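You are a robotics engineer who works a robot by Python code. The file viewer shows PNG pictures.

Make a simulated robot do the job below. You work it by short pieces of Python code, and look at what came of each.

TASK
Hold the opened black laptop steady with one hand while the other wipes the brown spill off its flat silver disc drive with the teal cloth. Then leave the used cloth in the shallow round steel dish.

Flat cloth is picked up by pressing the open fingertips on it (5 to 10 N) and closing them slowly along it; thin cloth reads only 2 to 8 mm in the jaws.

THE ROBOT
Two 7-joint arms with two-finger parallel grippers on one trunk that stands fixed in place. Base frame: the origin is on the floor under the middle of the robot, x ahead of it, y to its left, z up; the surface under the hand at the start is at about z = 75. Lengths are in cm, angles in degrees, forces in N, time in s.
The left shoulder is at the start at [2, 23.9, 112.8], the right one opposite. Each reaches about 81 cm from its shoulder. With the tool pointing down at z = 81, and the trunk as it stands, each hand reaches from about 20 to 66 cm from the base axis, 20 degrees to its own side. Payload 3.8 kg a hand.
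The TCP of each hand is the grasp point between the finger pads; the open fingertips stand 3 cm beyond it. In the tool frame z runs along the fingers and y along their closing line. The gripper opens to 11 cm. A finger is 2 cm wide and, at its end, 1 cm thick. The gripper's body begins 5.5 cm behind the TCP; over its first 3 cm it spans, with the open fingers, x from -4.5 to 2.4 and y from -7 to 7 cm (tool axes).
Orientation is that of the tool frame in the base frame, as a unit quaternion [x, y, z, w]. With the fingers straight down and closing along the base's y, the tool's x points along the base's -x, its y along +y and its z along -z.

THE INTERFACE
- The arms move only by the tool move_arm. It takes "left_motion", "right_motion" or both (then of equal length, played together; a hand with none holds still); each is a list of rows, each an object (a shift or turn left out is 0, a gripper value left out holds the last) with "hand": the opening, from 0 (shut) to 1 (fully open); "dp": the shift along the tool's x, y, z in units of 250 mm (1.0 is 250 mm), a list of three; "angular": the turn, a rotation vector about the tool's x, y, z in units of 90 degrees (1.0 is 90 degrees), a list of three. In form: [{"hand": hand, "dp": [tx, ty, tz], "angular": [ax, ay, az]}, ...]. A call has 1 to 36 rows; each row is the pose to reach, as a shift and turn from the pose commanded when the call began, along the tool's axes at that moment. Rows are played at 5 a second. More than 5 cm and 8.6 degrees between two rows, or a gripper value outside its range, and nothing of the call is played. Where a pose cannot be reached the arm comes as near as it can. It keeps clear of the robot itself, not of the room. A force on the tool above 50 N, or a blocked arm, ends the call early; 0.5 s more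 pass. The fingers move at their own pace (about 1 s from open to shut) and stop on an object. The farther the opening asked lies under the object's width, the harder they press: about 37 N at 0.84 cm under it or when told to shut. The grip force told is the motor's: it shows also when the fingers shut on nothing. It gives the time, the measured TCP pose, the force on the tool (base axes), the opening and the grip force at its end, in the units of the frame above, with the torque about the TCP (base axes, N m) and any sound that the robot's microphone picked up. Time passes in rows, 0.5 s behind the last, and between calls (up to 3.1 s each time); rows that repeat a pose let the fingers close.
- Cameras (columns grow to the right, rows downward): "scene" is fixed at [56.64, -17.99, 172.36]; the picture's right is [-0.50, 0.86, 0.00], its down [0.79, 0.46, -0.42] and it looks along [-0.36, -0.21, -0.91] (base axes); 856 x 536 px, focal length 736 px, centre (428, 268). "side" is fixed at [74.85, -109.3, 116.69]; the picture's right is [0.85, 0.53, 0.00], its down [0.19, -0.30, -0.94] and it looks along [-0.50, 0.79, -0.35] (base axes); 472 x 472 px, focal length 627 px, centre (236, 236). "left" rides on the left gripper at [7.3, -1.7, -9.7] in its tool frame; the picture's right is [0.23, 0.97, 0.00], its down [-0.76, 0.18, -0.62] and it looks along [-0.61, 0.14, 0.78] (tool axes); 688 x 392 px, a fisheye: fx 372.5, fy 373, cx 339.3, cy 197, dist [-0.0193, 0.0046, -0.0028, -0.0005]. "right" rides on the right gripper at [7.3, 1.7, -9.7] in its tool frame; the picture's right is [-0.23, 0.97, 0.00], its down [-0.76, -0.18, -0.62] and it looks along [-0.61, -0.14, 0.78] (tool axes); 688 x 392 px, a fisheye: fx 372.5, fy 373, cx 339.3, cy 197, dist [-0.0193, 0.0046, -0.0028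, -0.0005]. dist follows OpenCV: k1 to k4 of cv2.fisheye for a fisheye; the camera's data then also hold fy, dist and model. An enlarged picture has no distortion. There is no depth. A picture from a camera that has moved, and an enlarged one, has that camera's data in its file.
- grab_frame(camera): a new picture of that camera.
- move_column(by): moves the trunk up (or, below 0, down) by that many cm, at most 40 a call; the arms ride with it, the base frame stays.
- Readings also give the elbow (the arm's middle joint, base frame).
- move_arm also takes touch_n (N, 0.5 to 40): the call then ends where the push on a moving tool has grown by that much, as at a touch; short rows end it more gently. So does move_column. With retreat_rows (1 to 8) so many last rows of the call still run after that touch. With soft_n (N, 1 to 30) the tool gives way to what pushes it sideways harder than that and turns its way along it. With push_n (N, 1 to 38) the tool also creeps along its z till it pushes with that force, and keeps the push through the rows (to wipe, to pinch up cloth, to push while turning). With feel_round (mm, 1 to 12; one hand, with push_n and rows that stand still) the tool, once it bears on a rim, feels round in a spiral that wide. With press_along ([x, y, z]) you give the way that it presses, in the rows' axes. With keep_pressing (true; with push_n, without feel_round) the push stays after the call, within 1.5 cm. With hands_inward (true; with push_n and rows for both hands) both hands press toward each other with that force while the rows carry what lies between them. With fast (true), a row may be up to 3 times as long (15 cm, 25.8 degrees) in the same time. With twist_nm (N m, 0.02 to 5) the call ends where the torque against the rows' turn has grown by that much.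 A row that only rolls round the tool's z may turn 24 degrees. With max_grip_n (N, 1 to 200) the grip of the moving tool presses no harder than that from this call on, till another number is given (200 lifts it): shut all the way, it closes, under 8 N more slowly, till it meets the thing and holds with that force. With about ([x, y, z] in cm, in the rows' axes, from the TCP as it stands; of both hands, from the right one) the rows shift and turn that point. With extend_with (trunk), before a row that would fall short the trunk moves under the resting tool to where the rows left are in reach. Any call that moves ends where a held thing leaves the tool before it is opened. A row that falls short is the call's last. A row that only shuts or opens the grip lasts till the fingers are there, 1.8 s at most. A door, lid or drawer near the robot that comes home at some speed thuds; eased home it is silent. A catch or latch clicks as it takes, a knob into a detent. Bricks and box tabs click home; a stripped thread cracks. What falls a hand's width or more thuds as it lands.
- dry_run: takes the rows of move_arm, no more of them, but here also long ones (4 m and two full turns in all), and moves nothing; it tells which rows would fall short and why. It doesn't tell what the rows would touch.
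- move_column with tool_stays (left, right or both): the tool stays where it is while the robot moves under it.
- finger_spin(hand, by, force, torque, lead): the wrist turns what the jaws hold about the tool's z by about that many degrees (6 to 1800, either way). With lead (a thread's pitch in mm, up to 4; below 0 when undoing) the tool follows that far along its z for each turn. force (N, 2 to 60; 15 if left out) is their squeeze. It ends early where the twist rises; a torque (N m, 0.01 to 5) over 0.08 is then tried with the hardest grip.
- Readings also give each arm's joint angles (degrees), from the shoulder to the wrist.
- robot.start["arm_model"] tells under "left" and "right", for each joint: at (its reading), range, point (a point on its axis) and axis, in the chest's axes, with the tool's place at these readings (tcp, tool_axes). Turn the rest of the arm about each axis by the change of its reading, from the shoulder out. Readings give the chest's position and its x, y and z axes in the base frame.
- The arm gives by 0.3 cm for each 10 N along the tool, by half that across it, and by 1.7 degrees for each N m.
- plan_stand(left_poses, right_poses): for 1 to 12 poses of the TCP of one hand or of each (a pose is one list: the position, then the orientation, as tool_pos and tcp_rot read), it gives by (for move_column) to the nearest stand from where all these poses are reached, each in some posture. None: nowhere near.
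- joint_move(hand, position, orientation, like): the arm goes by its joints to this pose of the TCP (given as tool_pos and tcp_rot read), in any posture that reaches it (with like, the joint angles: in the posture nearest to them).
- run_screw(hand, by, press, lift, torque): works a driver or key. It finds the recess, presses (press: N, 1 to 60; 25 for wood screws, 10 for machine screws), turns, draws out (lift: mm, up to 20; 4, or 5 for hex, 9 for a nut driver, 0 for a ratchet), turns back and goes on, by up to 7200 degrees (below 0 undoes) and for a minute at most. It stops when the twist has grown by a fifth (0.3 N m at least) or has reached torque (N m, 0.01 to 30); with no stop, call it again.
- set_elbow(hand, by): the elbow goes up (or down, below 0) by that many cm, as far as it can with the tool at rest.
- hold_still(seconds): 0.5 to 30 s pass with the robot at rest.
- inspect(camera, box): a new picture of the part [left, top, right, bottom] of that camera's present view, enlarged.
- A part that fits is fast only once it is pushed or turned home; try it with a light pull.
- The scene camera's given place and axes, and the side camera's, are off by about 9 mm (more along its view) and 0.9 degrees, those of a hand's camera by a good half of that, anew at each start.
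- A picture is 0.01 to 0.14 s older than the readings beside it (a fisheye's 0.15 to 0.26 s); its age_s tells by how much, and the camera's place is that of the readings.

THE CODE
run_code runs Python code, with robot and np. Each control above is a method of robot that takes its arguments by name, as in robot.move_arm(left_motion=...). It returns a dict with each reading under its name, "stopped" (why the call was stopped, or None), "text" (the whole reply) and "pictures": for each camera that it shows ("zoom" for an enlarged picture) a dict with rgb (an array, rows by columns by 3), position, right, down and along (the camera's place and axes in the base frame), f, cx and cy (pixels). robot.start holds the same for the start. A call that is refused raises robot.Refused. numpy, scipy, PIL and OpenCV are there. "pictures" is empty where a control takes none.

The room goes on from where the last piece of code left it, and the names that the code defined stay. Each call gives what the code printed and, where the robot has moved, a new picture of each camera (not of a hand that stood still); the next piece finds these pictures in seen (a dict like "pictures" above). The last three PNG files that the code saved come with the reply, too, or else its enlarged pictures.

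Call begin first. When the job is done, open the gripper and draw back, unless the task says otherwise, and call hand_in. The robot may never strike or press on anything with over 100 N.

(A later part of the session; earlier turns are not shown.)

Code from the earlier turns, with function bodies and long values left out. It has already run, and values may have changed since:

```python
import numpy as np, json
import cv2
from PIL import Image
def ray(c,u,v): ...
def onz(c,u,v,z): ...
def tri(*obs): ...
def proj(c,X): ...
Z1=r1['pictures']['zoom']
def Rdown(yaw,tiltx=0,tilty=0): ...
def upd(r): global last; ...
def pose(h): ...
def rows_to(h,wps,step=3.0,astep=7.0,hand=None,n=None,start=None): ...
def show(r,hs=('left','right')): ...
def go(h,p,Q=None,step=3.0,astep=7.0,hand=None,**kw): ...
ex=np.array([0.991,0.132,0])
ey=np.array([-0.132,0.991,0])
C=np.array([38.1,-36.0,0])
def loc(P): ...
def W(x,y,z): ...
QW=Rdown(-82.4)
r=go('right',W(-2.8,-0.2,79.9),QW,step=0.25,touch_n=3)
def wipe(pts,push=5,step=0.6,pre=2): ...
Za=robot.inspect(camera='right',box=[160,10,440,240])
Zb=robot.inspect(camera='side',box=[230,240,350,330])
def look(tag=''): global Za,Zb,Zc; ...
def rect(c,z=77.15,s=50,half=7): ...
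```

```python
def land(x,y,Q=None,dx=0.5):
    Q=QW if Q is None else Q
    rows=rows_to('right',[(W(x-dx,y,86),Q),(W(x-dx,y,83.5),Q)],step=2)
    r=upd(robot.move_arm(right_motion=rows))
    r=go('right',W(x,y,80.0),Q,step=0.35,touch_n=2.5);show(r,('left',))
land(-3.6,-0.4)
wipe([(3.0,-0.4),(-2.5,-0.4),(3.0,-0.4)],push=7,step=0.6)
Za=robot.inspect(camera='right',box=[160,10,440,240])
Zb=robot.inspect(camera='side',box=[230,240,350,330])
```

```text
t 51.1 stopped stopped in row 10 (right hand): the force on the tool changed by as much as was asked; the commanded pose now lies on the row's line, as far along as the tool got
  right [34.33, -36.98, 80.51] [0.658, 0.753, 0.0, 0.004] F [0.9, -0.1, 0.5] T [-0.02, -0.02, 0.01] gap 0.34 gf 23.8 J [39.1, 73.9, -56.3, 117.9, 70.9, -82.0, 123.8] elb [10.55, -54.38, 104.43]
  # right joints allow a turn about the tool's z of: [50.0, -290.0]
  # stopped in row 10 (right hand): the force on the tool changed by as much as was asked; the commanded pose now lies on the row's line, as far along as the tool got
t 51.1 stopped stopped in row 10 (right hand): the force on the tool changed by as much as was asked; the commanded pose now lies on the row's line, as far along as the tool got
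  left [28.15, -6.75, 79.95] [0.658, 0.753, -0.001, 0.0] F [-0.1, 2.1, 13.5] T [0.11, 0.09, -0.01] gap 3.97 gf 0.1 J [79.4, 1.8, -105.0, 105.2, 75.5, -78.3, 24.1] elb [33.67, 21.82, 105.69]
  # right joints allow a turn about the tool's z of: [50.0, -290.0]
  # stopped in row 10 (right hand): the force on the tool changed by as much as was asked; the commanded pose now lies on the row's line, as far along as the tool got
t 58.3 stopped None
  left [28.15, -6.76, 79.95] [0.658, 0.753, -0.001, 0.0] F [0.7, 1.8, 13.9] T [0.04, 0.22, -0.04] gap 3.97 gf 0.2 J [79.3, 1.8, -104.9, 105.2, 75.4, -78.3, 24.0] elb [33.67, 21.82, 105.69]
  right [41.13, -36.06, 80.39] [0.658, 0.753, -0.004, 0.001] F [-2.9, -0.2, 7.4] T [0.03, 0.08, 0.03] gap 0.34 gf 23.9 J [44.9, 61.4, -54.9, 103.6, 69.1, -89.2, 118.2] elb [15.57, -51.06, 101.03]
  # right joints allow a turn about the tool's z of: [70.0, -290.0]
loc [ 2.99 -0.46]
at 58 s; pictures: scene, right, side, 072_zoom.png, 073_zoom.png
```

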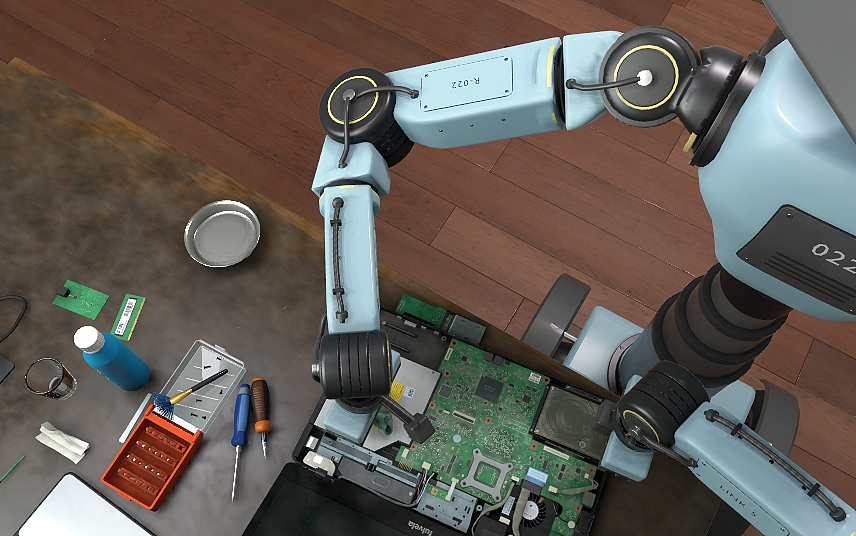

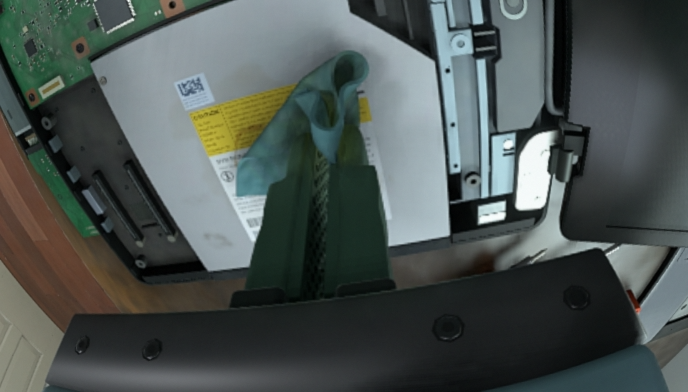

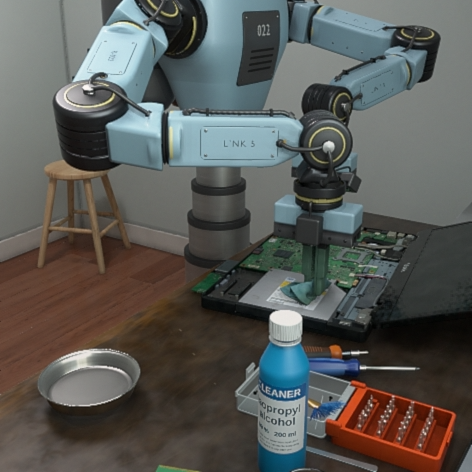

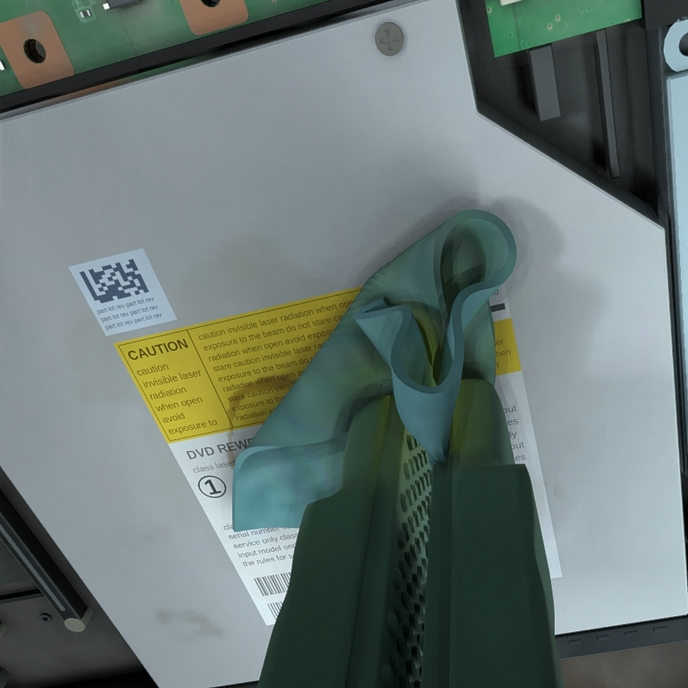

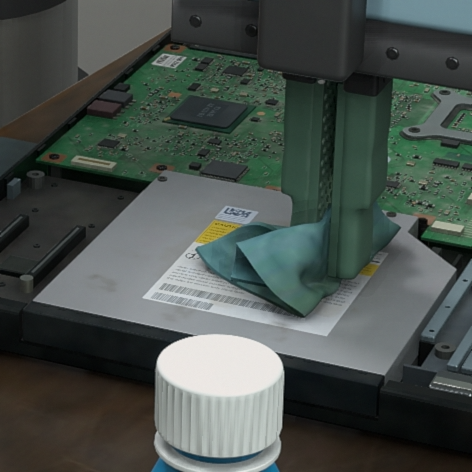

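```python
wipe([(3.0,0.9),(-2.5,0.9),(3.0,0.9)],push=7,step=0.6)
Za=robot.inspect(camera='right',box=[160,10,440,240])
wipe([(3.0,-2.0),(-2.5,-2.0),(4.2,-2.0)],push=7,step=0.6)
Za=robot.inspect(camera='right',box=[160,10,440,240])
Zb=robot.inspect(camera='side',box=[230,240,350,330])
```

```text
t 63.7 stopped None
  left [28.15, -6.76, 79.95] [0.658, 0.753, -0.001, 0.0] F [1.3, 2.1, 14.0] T [0.06, 0.16, 0.02] gap 3.97 gf 0.4 J [79.3, 1.8, -104.9, 105.2, 75.4, -78.3, 24.0] elb [33.67, 21.82, 105.69]
  right [40.94, -34.77, 80.53] [0.658, 0.753, -0.005, 0.002] F [-2.2, -0.2, 6.5] T [0.05, 0.08, 0.03] gap 0.34 gf 24.0 J [44.3, 60.0, -54.2, 104.9, 68.0, -90.5, 120.2] elb [16.18, -50.76, 100.87]
  # right joints allow a turn about the tool's z of: [50.0, -290.0]
loc [2.98 0.84]
t 70.0 stopped None
  left [28.15, -6.77, 79.95] [0.658, 0.753, -0.001, 0.0] F [0.7, 1.7, 13.0] T [0.06, 0.19, -0.03] gap 3.97 gf 0.1 J [79.3, 1.8, -104.9, 105.2, 75.4, -78.3, 24.0] elb [33.67, 21.82, 105.69]
  right [42.54, -37.3, 80.44] [0.658, 0.753, -0.004, 0.002] F [-1.8, 0.5, 7.3] T [0.04, 0.14, 0.02] gap 0.34 gf 24.6 J [44.5, 59.9, -52.5, 99.2, 68.4, -90.1, 114.3] elb [16.13, -50.78, 100.35]
  # right joints allow a turn about the tool's z of: [60.0, -290.0]
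loc [ 4.23 -1.87]
at 70 s; pictures: scene, right, side, 076_zoom.png, 078_zoom.png, 079_zoom.png
```

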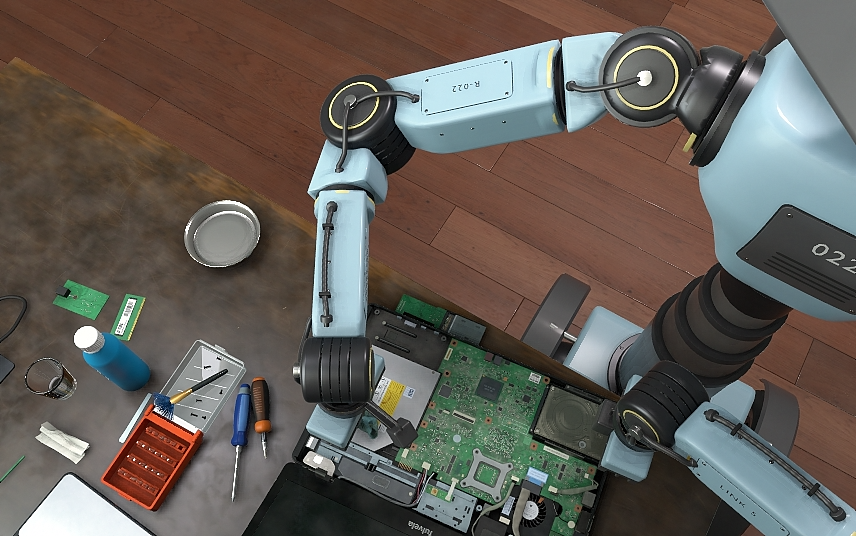

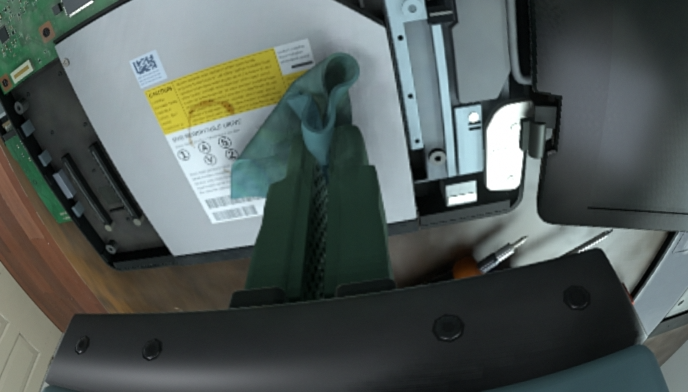

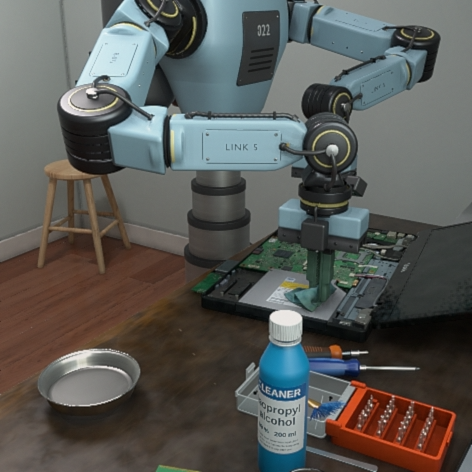

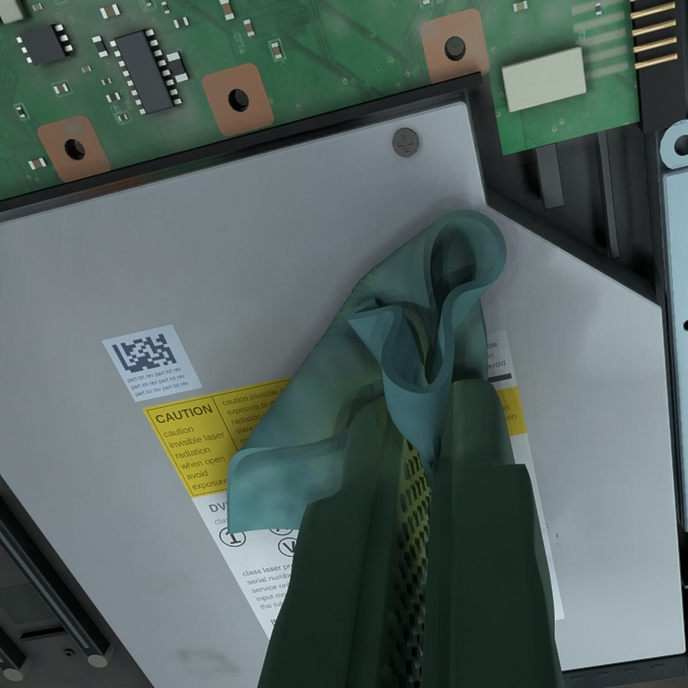

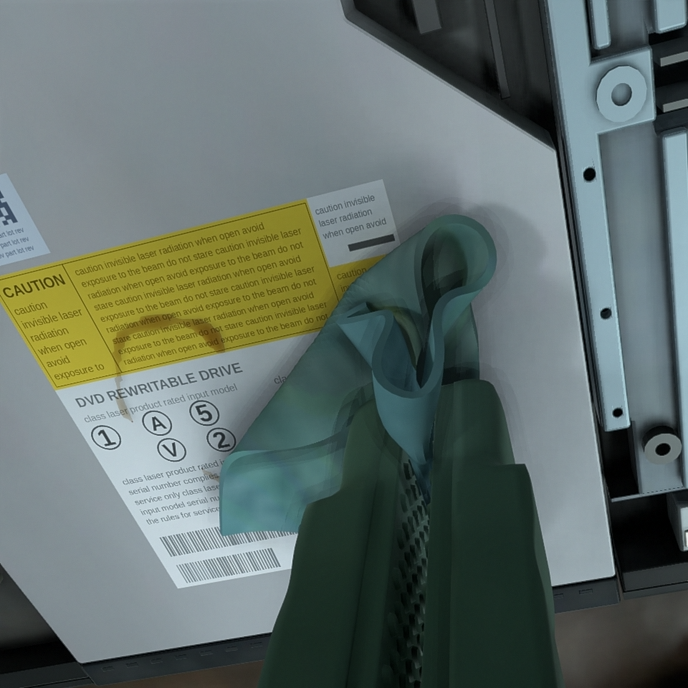

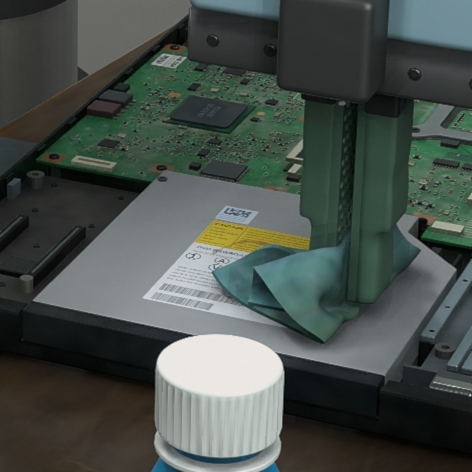

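```python
prev=robot  # placeholder
A_prev=np.array(Image.open('a.png'))[:,700:]
look()
Image.fromarray(np.hstack([A_prev,rect(Za)])).save('a.png')
Zd=robot.inspect(camera='scene',box=[355,372,410,418])['pictures']['zoom'];Image.fromarray(Zd['rgb']).save('b.png')
Image.fromarray(Zb['rgb']).save('c.png')
A2=rect(Za)
```

```text
t 73.0 stopped None
  left [28.15, -6.77, 79.95] [0.658, 0.753, -0.001, 0.0] F [0.0, 2.4, 14.3] T [0.09, 0.14, -0.04] gap 3.97 gf 0.5 J [79.3, 1.8, -104.9, 105.2, 75.4, -78.3, 24.1] elb [33.67, 21.82, 105.69]
  right [39.46, -45.88, 87.18] [0.661, 0.75, 0.001, 0.0] F [0.6, -0.5, 0.6] T [0.03, 0.04, 0.07] gap 0.34 gf 24.1 J [43.5, 74.7, -45.6, 101.4, 79.0, -90.9, 104.8] elb [10.79, -54.47, 106.04]
  # right joints allow a turn about the tool's z of: [70.0, -270.0]
at 73 s; pictures: scene, right, side, a.png, b.png, c.png
```

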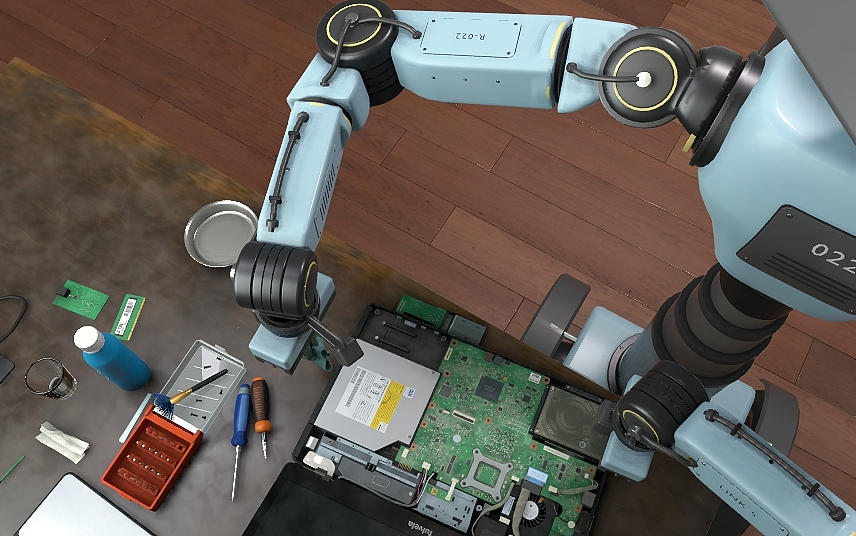

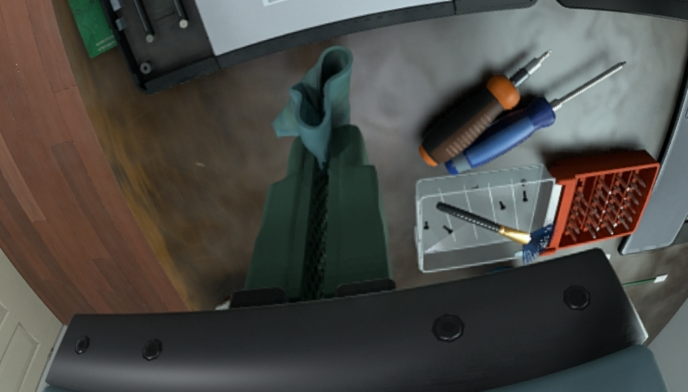

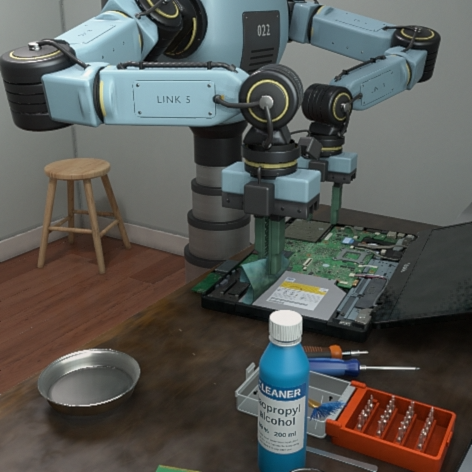

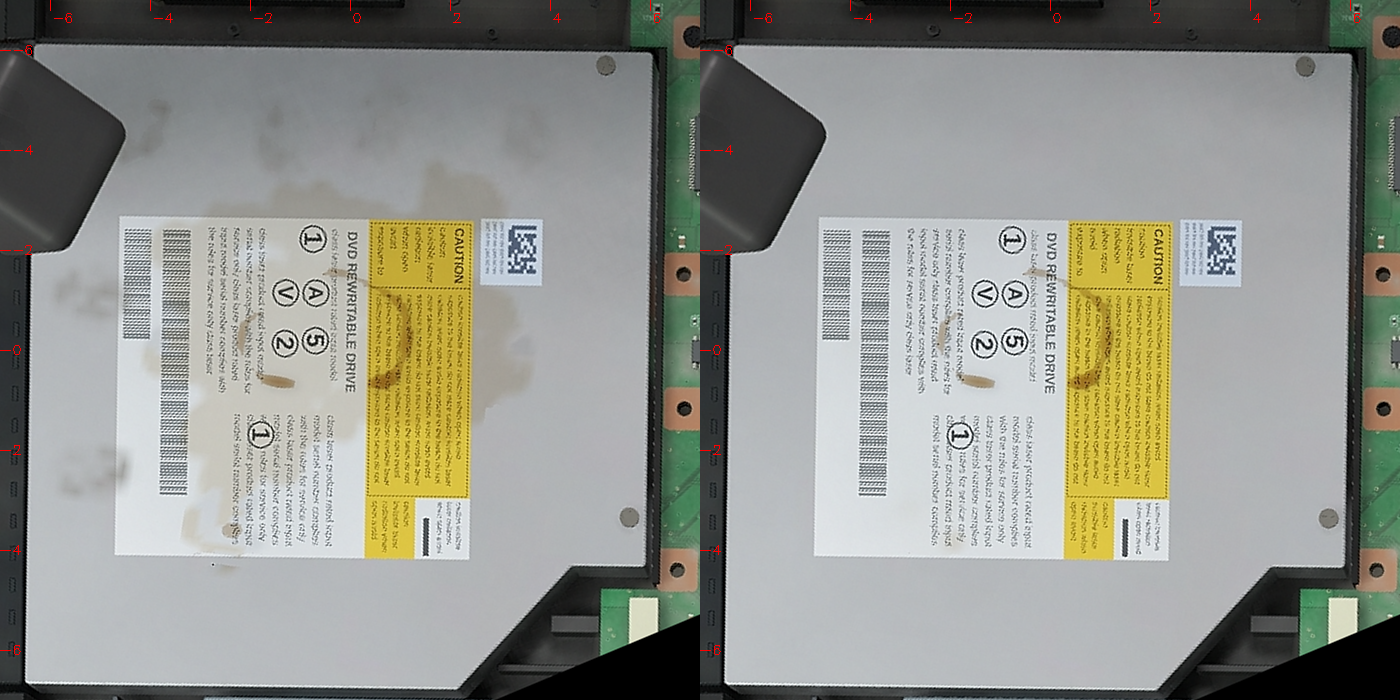

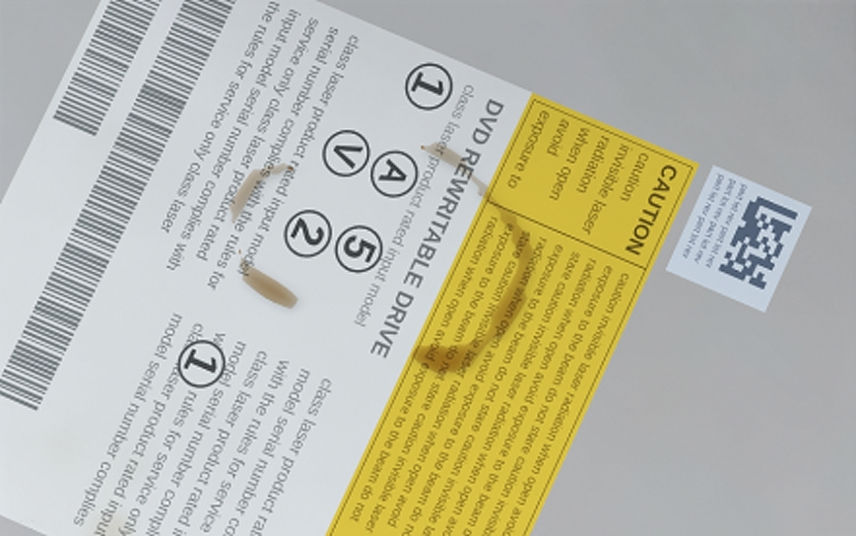

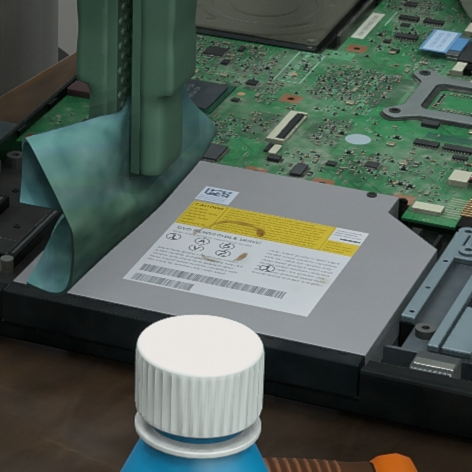

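```python
D0=Zd['rgb'].copy()
land(-2.0,0.4)
wipe([(2.0,0.5),(-1.5,0.5),(2.0,0.5),(-1.5,0.5),(2.0,0.5),(-1.5,0.5),(2.0,0.5)],push=12,step=0.9,pre=3)
Za=robot.inspect(camera='right',box=[160,10,440,240])
wipe([(2.0,-1.5),(-1.0,-1.5),(2.5,-1.5),(-1.0,-1.5),(2.5,-1.5),(-1.0,-1.5),(5.0,-1.8)],push=12,step=0.9,pre=1)
Za=robot.inspect(camera='right',box=[160,10,440,240])
Zb=robot.inspect(camera='side',box=[230,240,350,330])
```

```text
t 77.8 stopped stopped in row 11 (right hand): the force on the tool changed by as much as was asked; the commanded pose now lies on the row's line, as far along as the tool got
  right [36.0, -35.88, 80.58] [0.657, 0.754, -0.002, -0.004] F [-0.1, 0.6, 0.5] T [0.05, -0.01, 0.04] gap 0.34 gf 23.7 J [38.1, 68.9, -52.4, 114.8, 70.3, -86.4, 122.9] elb [11.86, -53.19, 102.71]
  # right joints allow a turn about the tool's z of: [50.0, -290.0]
  # stopped in row 11 (right hand): the force on the tool changed by as much as was asked; the commanded pose now lies on the row's line, as far along as the tool got
t 77.8 stopped stopped in row 11 (right hand): the force on the tool changed by as much as was asked; the commanded pose now lies on the row's line, as far along as the tool got
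  left [28.11, -6.61, 79.93] [0.658, 0.753, -0.001, 0.0] F [-0.4, 3.3, 14.5] T [0.09, 0.14, 0.0] gap 3.97 gf 0.2 J [79.4, 1.8, -104.9, 105.3, 75.5, -78.4, 24.1] elb [33.67, 21.82, 105.69]
  # right joints allow a turn about the tool's z of: [50.0, -290.0]
  # stopped in row 11 (right hand): the force on the tool changed by as much as was asked; the commanded pose now lies on the row's line, as far along as the tool got
t 84.6 stopped None
  left [28.1, -6.61, 79.93] [0.658, 0.753, -0.002, 0.001] F [0.4, 1.9, 12.8] T [0.04, 0.13, 0.01] gap 3.97 gf 0.3 J [79.4, 1.8, -104.8, 105.2, 75.4, -78.3, 24.0] elb [33.8, 22.13, 105.58]
  right [39.95, -35.28, 80.39] [0.657, 0.754, -0.003, -0.006] F [-3.5, 0.5, 10.9] T [0.05, 0.14, 0.03] gap 0.34 gf 23.9 J [41.0, 61.6, -50.9, 106.3, 68.7, -90.5, 119.2] elb [14.85, -51.18, 100.21]
  # right joints allow a turn about the tool's z of: [50.0, -290.0]
loc [1.93 0.47]
t 91.2 stopped None
  left [28.1, -6.61, 79.93] [0.658, 0.753, -0.002, 0.001] F [0.9, 1.6, 13.1] T [0.05, 0.18, 0.04] gap 3.97 gf 0.0 J [79.3, 1.8, -104.8, 105.2, 75.4, -78.3, 24.0] elb [33.8, 22.13, 105.58]
  right [43.25, -37.06, 80.32] [0.657, 0.754, -0.001, -0.005] F [-4.3, 0.2, 11.9] T [0.07, 0.17, 0.07] gap 0.34 gf 24.5 J [43.2, 57.7, -49.2, 97.0, 67.7, -92.0, 112.5] elb [16.58, -49.67, 99.45]
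  # right joints allow a turn about the tool's z of: [60.0, -290.0]
loc [ 4.96 -1.73]
at 91 s; pictures: scene, right, side, 090_zoom.png, 092_zoom.png, 093_zoom.png
```

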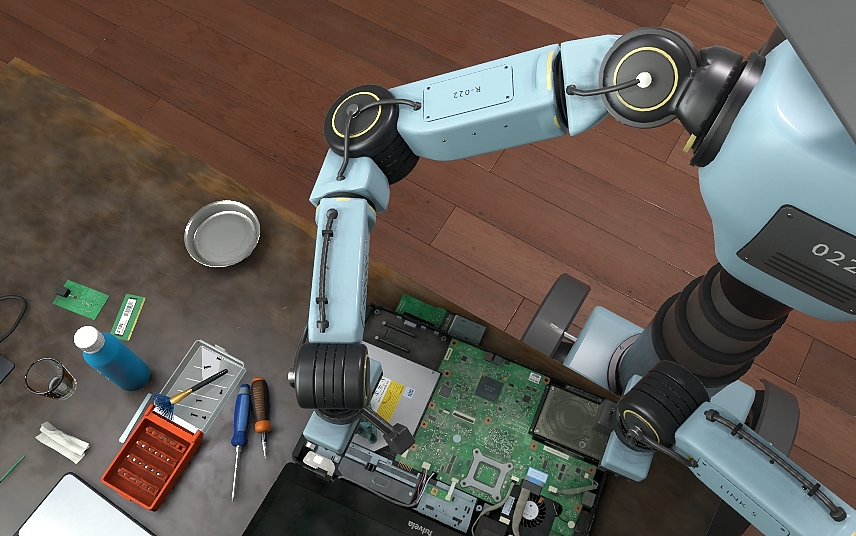

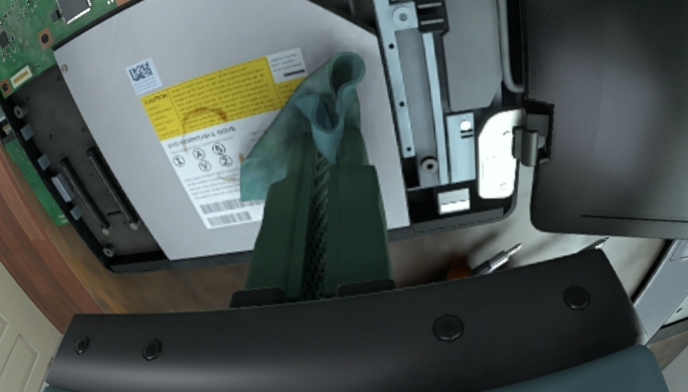

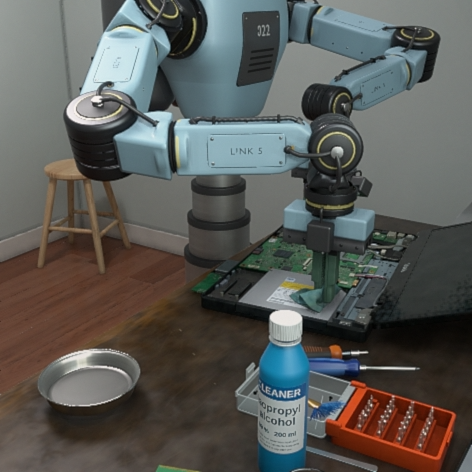

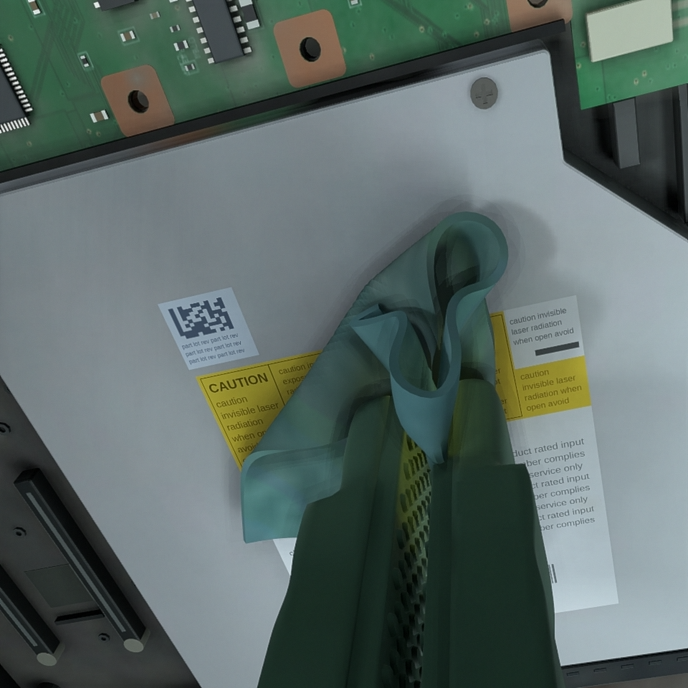

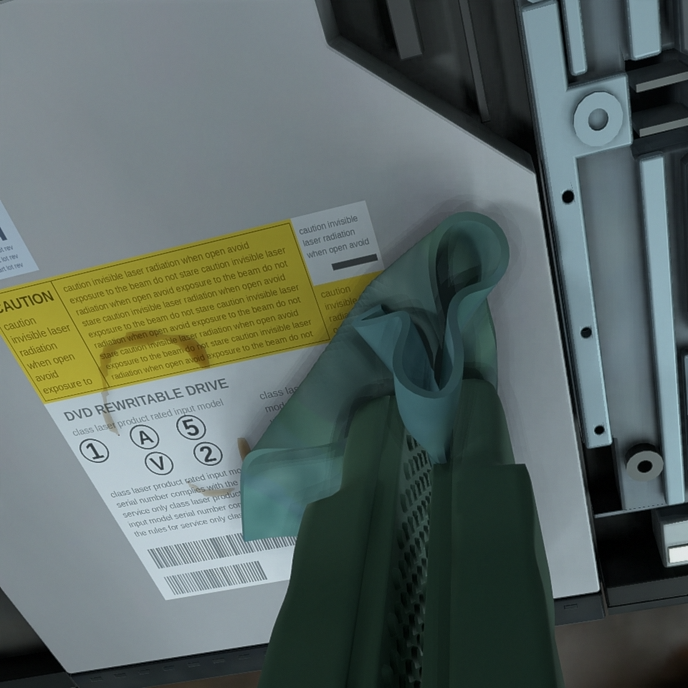

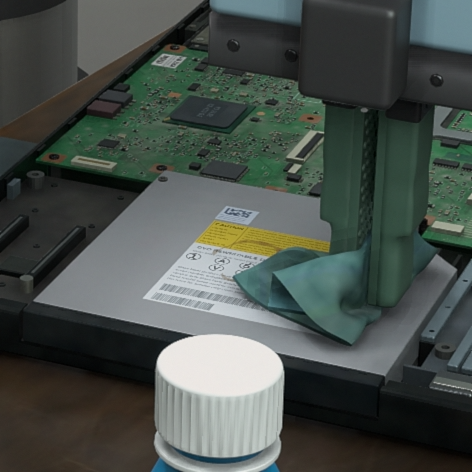

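```python
look()
Zd=robot.inspect(camera='scene',box=[355,372,410,418])['pictures']['zoom'];D1=Zd['rgb'].copy()
Image.fromarray(np.vstack([D0,D1])).save('b.png')
def ringm(D):
    out=[]
    for (u,v,u2,v2) in ((275,291,290,325),(243,207,290,205),(440,154,470,120),(436,358,470,400),(512,300,555,310)):
        out.append((D[v-4:v+5,u-4:u+5].reshape(-1,3).mean(0)/cv2.GaussianBlur(D,(0,0),6)[v2,u2]).round(2))
    return out
print(ringm(D0));print(ringm(D1))
A3=rect(Za)
Image.fromarray(np.hstack([A2,A3])).save('a.png')
```

```text
t 93.6 stopped None
  left [28.1, -6.62, 79.93] [0.658, 0.753, -0.001, 0.0] F [-0.3, 2.1, 14.9] T [0.09, 0.08, 0.02] gap 3.97 gf 0.0 J [79.4, 1.8, -104.8, 105.3, 75.5, -78.4, 24.1] elb [33.8, 22.13, 105.58]
  right [39.51, -45.76, 87.05] [0.66, 0.751, -0.003, 0.0] F [-0.5, 0.3, -0.1] T [-0.04, 0.01, -0.01] gap 0.34 gf 23.8 J [41.1, 73.5, -42.1, 101.2, 77.8, -92.8, 104.5] elb [10.93, -54.21, 105.31]
  # right joints allow a turn about the tool's z of: [70.0, -270.0]
[array([0.73, 0.61, 0.46]), array([0.84, 0.82, 0.78]), array([0.79, 0.74, 0.67]), array([0.74, 0.61, 0.52]), array([0.74, 0.65, 0.61])]
[array([0.73, 0.61, 0.46]), array([0.85, 0.82, 0.78]), array([0.78, 0.74, 0.67]), array([0.75, 0.62, 0.52]), array([0.73, 0.64, 0.59])]
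at 94 s; pictures: scene, right, side, b.png, a.png
```

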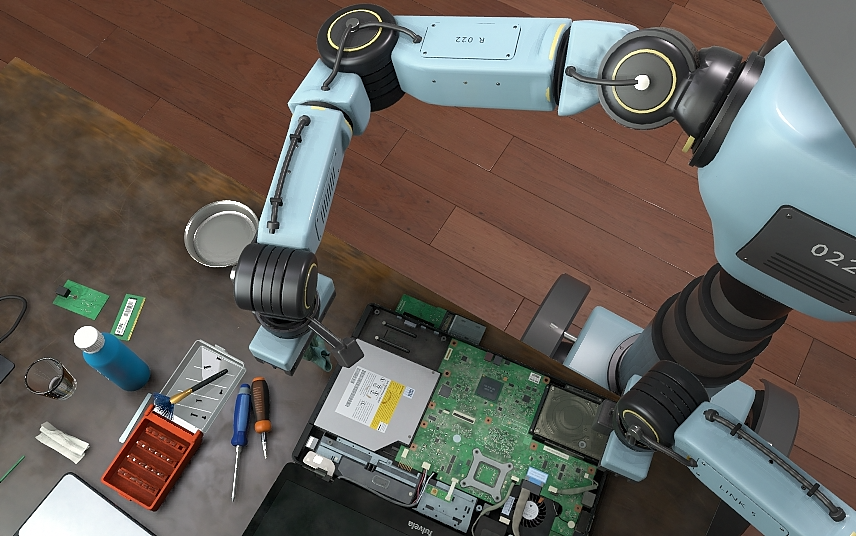

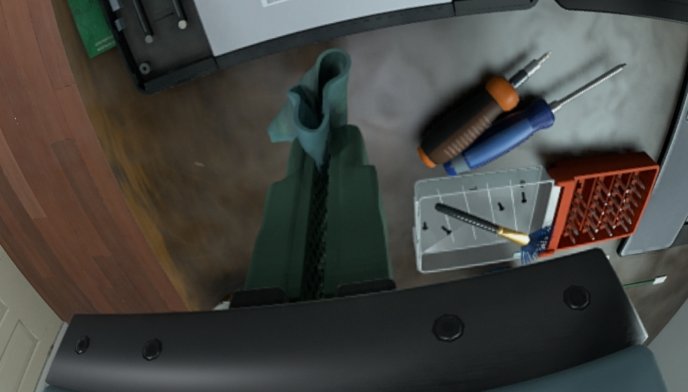

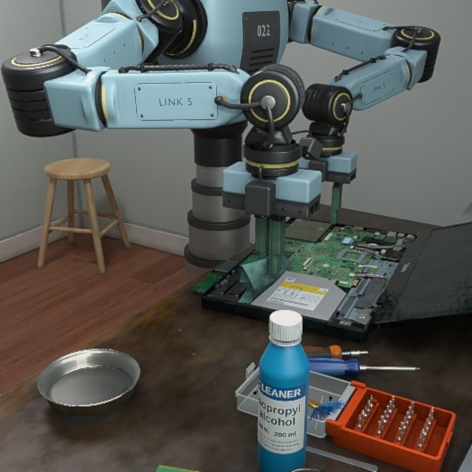

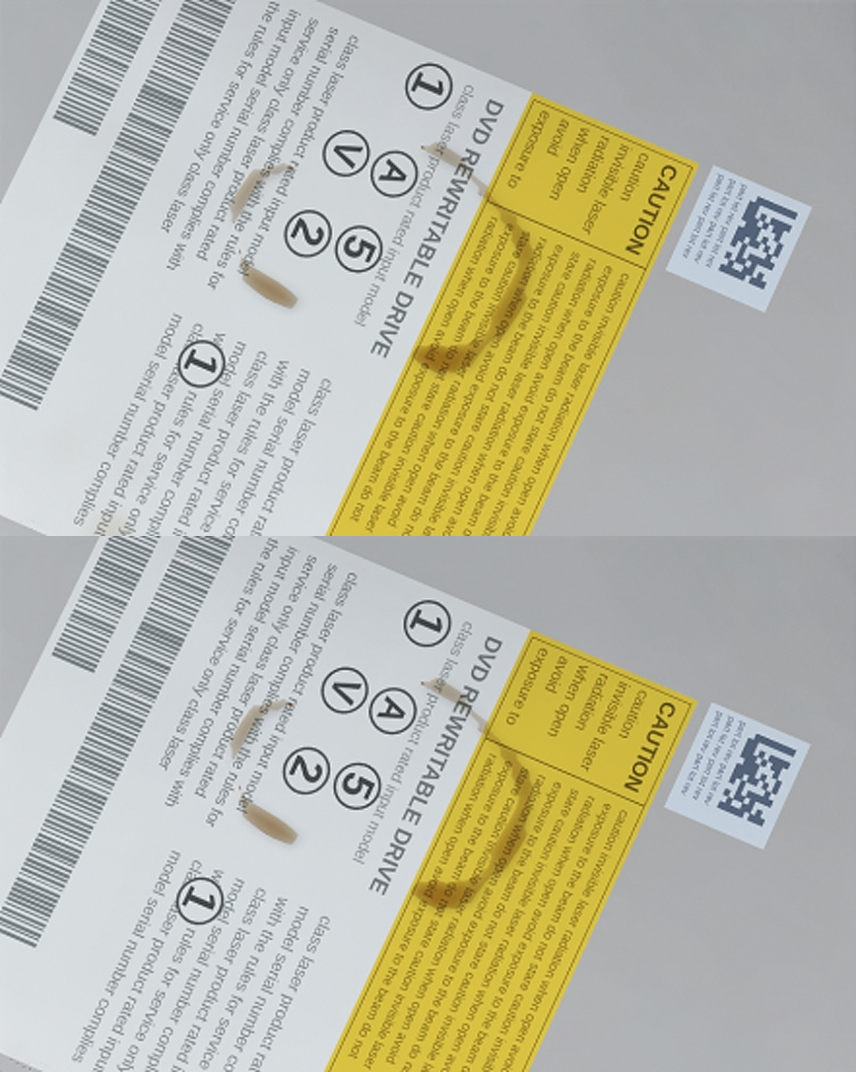

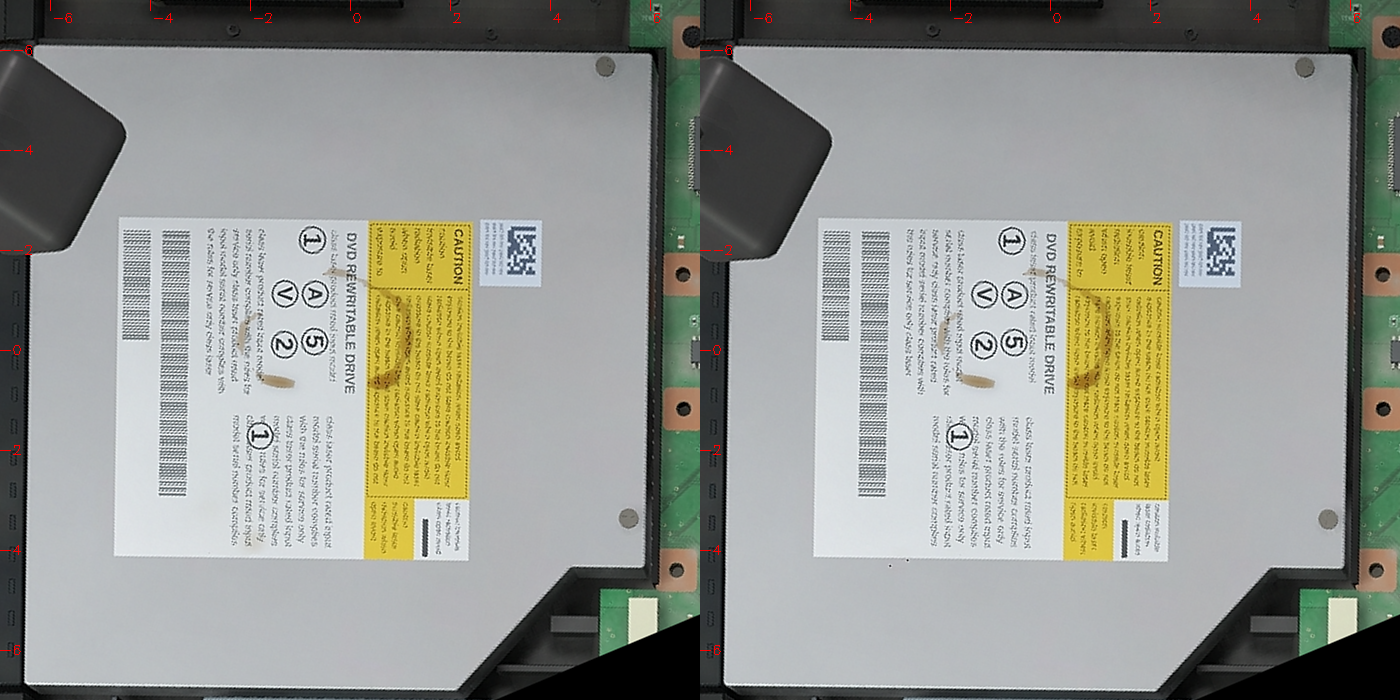

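```python
land(-1.0,0.6)
wipe([(1.8,0.6),(-0.8,0.6),(1.8,0.2),(-0.8,0.2),(1.8,-1.4),(-0.5,-1.4),(2.0,-1.8),(-0.5,-1.8)],push=18,step=0.7,pre=3)
wipe([(0.5,-2.8),(5.2,-2.8),(3.0,-2.8),(5.2,-2.2)],push=6,step=0.5,pre=3)
Zb=robot.inspect(camera='side',box=[230,240,350,330])
look()
Zd=robot.inspect(camera='scene',box=[355,372,410,418])['pictures']['zoom'];D2=Zd['rgb'].copy()
print(ringm(D1));print(ringm(D2))
A4=rect(Za)
Image.fromarray(np.hstack([A3,A4])).save('a.png')
Image.fromarray(np.vstack([D1,D2])).save('b.png')
```

```text
t 98.5 stopped stopped in row 11 (right hand): the force on the tool changed by as much as was asked; the commanded pose now lies on the row's line, as far along as the tool got
  right [37.0, -35.56, 80.59] [0.659, 0.752, 0.002, 0.003] F [0.4, 0.0, 1.1] T [0.03, 0.01, 0.03] gap 0.34 gf 24.2 J [36.0, 66.5, -48.7, 113.6, 68.5, -88.3, 122.5] elb [12.45, -52.43, 101.42]
  # right joints allow a turn about the tool's z of: [50.0, -290.0]
  # stopped in row 11 (right hand): the force on the tool changed by as much as was asked; the commanded pose now lies on the row's line, as far along as the tool got
t 98.5 stopped stopped in row 11 (right hand): the force on the tool changed by as much as was asked; the commanded pose now lies on the row's line, as far along as the tool got
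  left [28.1, -6.62, 79.93] [0.658, 0.753, -0.001, 0.0] F [-0.8, 2.1, 14.5] T [0.09, 0.06, -0.01] gap 3.97 gf 0.1 J [79.4, 1.8, -104.8, 105.3, 75.5, -78.4, 24.1] elb [33.8, 22.13, 105.58]
  # right joints allow a turn about the tool's z of: [50.0, -290.0]
  # stopped in row 11 (right hand): the force on the tool changed by as much as was asked; the commanded pose now lies on the row's line, as far along as the tool got
Traceback (most recent call last):
  File "code25", line 3, in <module>
    wipe([(1.8,0.6),(-0.8,0.6),(1.8,0.2),(-0.8,0.2),(1.8,-1.4),(-0.5,-1.4),(2.0,-1.8),(-0.5,-1.8)],push=18,step=0.7,pre=3)
    ~~~~^^^^^^^^^^^^^^^^^^^^^^^^^^^^^^^^^^^^^^^^^^^^^^^^^^^^^^^^^^^^^^^^^^^^^^^^^^^^^^^^^^^^^^^^^^^^^^^^^^^^^^^^^^^^^^^^^^
  File "code18", line 5, in wipe
    assert len(rows)<=36,len(rows)
           ^^^^^^^^^^^^^
AssertionError: 37
at 99 s; pictures: scene, right, side
```

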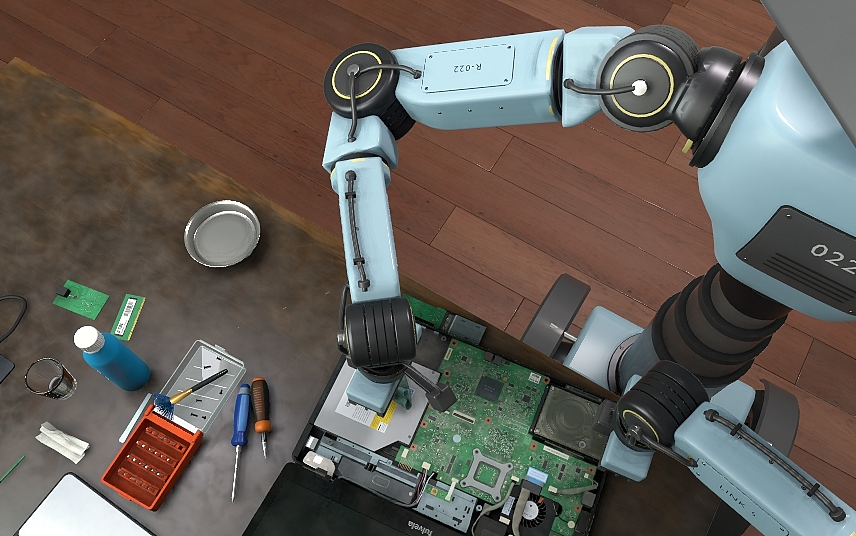

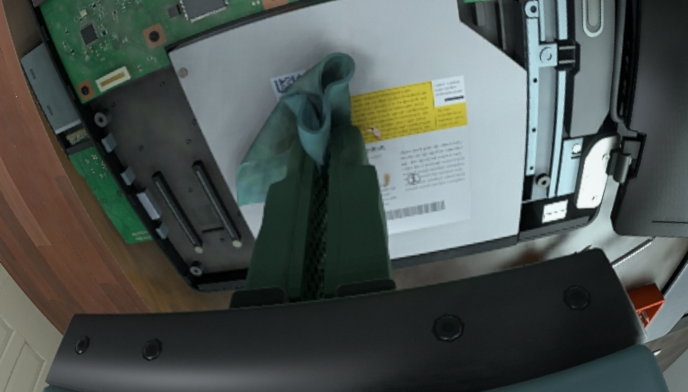

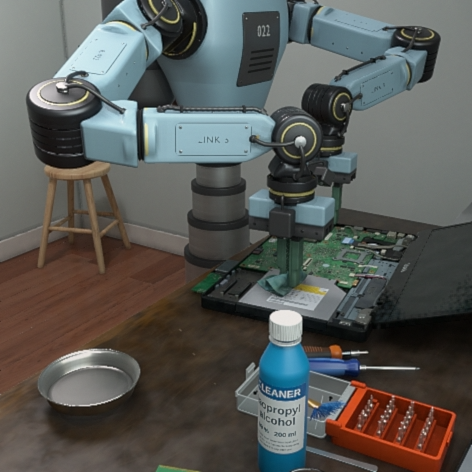

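```python
Zq=robot.inspect(camera='right',box=[345,110,425,200])['pictures']['zoom'];Image.fromarray(Zq['rgb']).save('c.png')
wipe([(1.8,0.6),(-0.8,0.6),(1.8,0.2),(-0.8,0.2),(1.8,-1.4),(-0.5,-1.4),(2.0,-1.8),(-0.5,-1.8)],push=18,step=0.75,pre=2)
wipe([(0.5,-2.8),(5.2,-2.8),(3.0,-2.8),(5.2,-2.2)],push=6,step=0.5,pre=3)
look()
Zd=robot.inspect(camera='scene',box=[355,372,410,418])['pictures']['zoom'];D2=Zd['rgb'].copy()
print(ringm(D1));print(ringm(D2))
A4=rect(Za)
Image.fromarray(np.hstack([A3,A4])).save('a.png')
Image.fromarray(np.vstack([D1,D2])).save('b.png')
```

```text
t 106.0 stopped None
  left [28.09, -6.62, 79.93] [0.658, 0.753, -0.002, 0.001] F [-0.1, 1.5, 12.9] T [0.08, 0.16, -0.04] gap 3.95 gf 0.0 J [79.3, 1.7, -104.8, 105.2, 75.5, -78.4, 24.1] elb [33.8, 22.13, 105.58]
  right [38.15, -37.66, 80.37] [0.659, 0.752, 0.01, 0.007] F [5.1, -0.1, 19.6] T [0.14, -0.17, -0.01] gap 0.34 gf 23.6 J [34.8, 67.2, -46.4, 109.7, 69.0, -86.5, 117.6] elb [12.12, -52.85, 101.27]
  # right joints allow a turn about the tool's z of: [70.0, -290.0]
loc [-0.17 -1.65]
t 111.8 stopped None
  left [28.09, -6.63, 79.93] [0.658, 0.753, -0.001, 0.0] F [0.2, 3.4, 13.9] T [0.1, 0.13, -0.02] gap 3.95 gf 0.1 J [79.4, 1.7, -104.8, 105.2, 75.5, -78.5, 24.1] elb [33.8, 22.13, 105.58]
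  right [43.32, -37.57, 80.39] [0.658, 0.753, 0.002, 0.0] F [-1.8, -0.2, 5.5] T [0.05, 0.07, 0.04] gap 0.34 gf 23.7 J [41.4, 58.2, -47.0, 97.6, 66.9, -92.0, 112.1] elb [15.96, -50.21, 99.52]
  # right joints allow a turn about the tool's z of: [60.0, -280.0]
loc [ 4.97 -2.24]
t 114.1 stopped None
  left [28.1, -6.64, 79.93] [0.658, 0.753, -0.001, 0.0] F [-0.6, 2.8, 14.8] T [0.08, 0.05, 0.07] gap 3.95 gf 0.0 J [79.4, 1.7, -104.8, 105.3, 75.5, -78.5, 24.1] elb [33.8, 22.13, 105.58]
  right [39.31, -46.04, 87.28] [0.659, 0.752, -0.002, 0.001] F [0.5, 0.0, -0.7] T [-0.01, -0.04, 0.01] gap 0.34 gf 23.6 J [39.5, 73.6, -39.8, 101.6, 77.7, -93.5, 104.1] elb [10.55, -54.21, 105.27]
  # right joints allow a turn about the tool's z of: [70.0, -270.0]
[array([0.73, 0.61, 0.46]), array([0.85, 0.82, 0.78]), array([0.78, 0.74, 0.67]), array([0.75, 0.62, 0.52]), array([0.73, 0.64, 0.59])]
[array([0.73, 0.62, 0.46]), array([0.83, 0.81, 0.78]), array([0.81, 0.76, 0.69]), array([0.76, 0.63, 0.53]), array([0.71, 0.62, 0.57])]
at 114 s; pictures: scene, right, side, c.png, a.png, b.png
```

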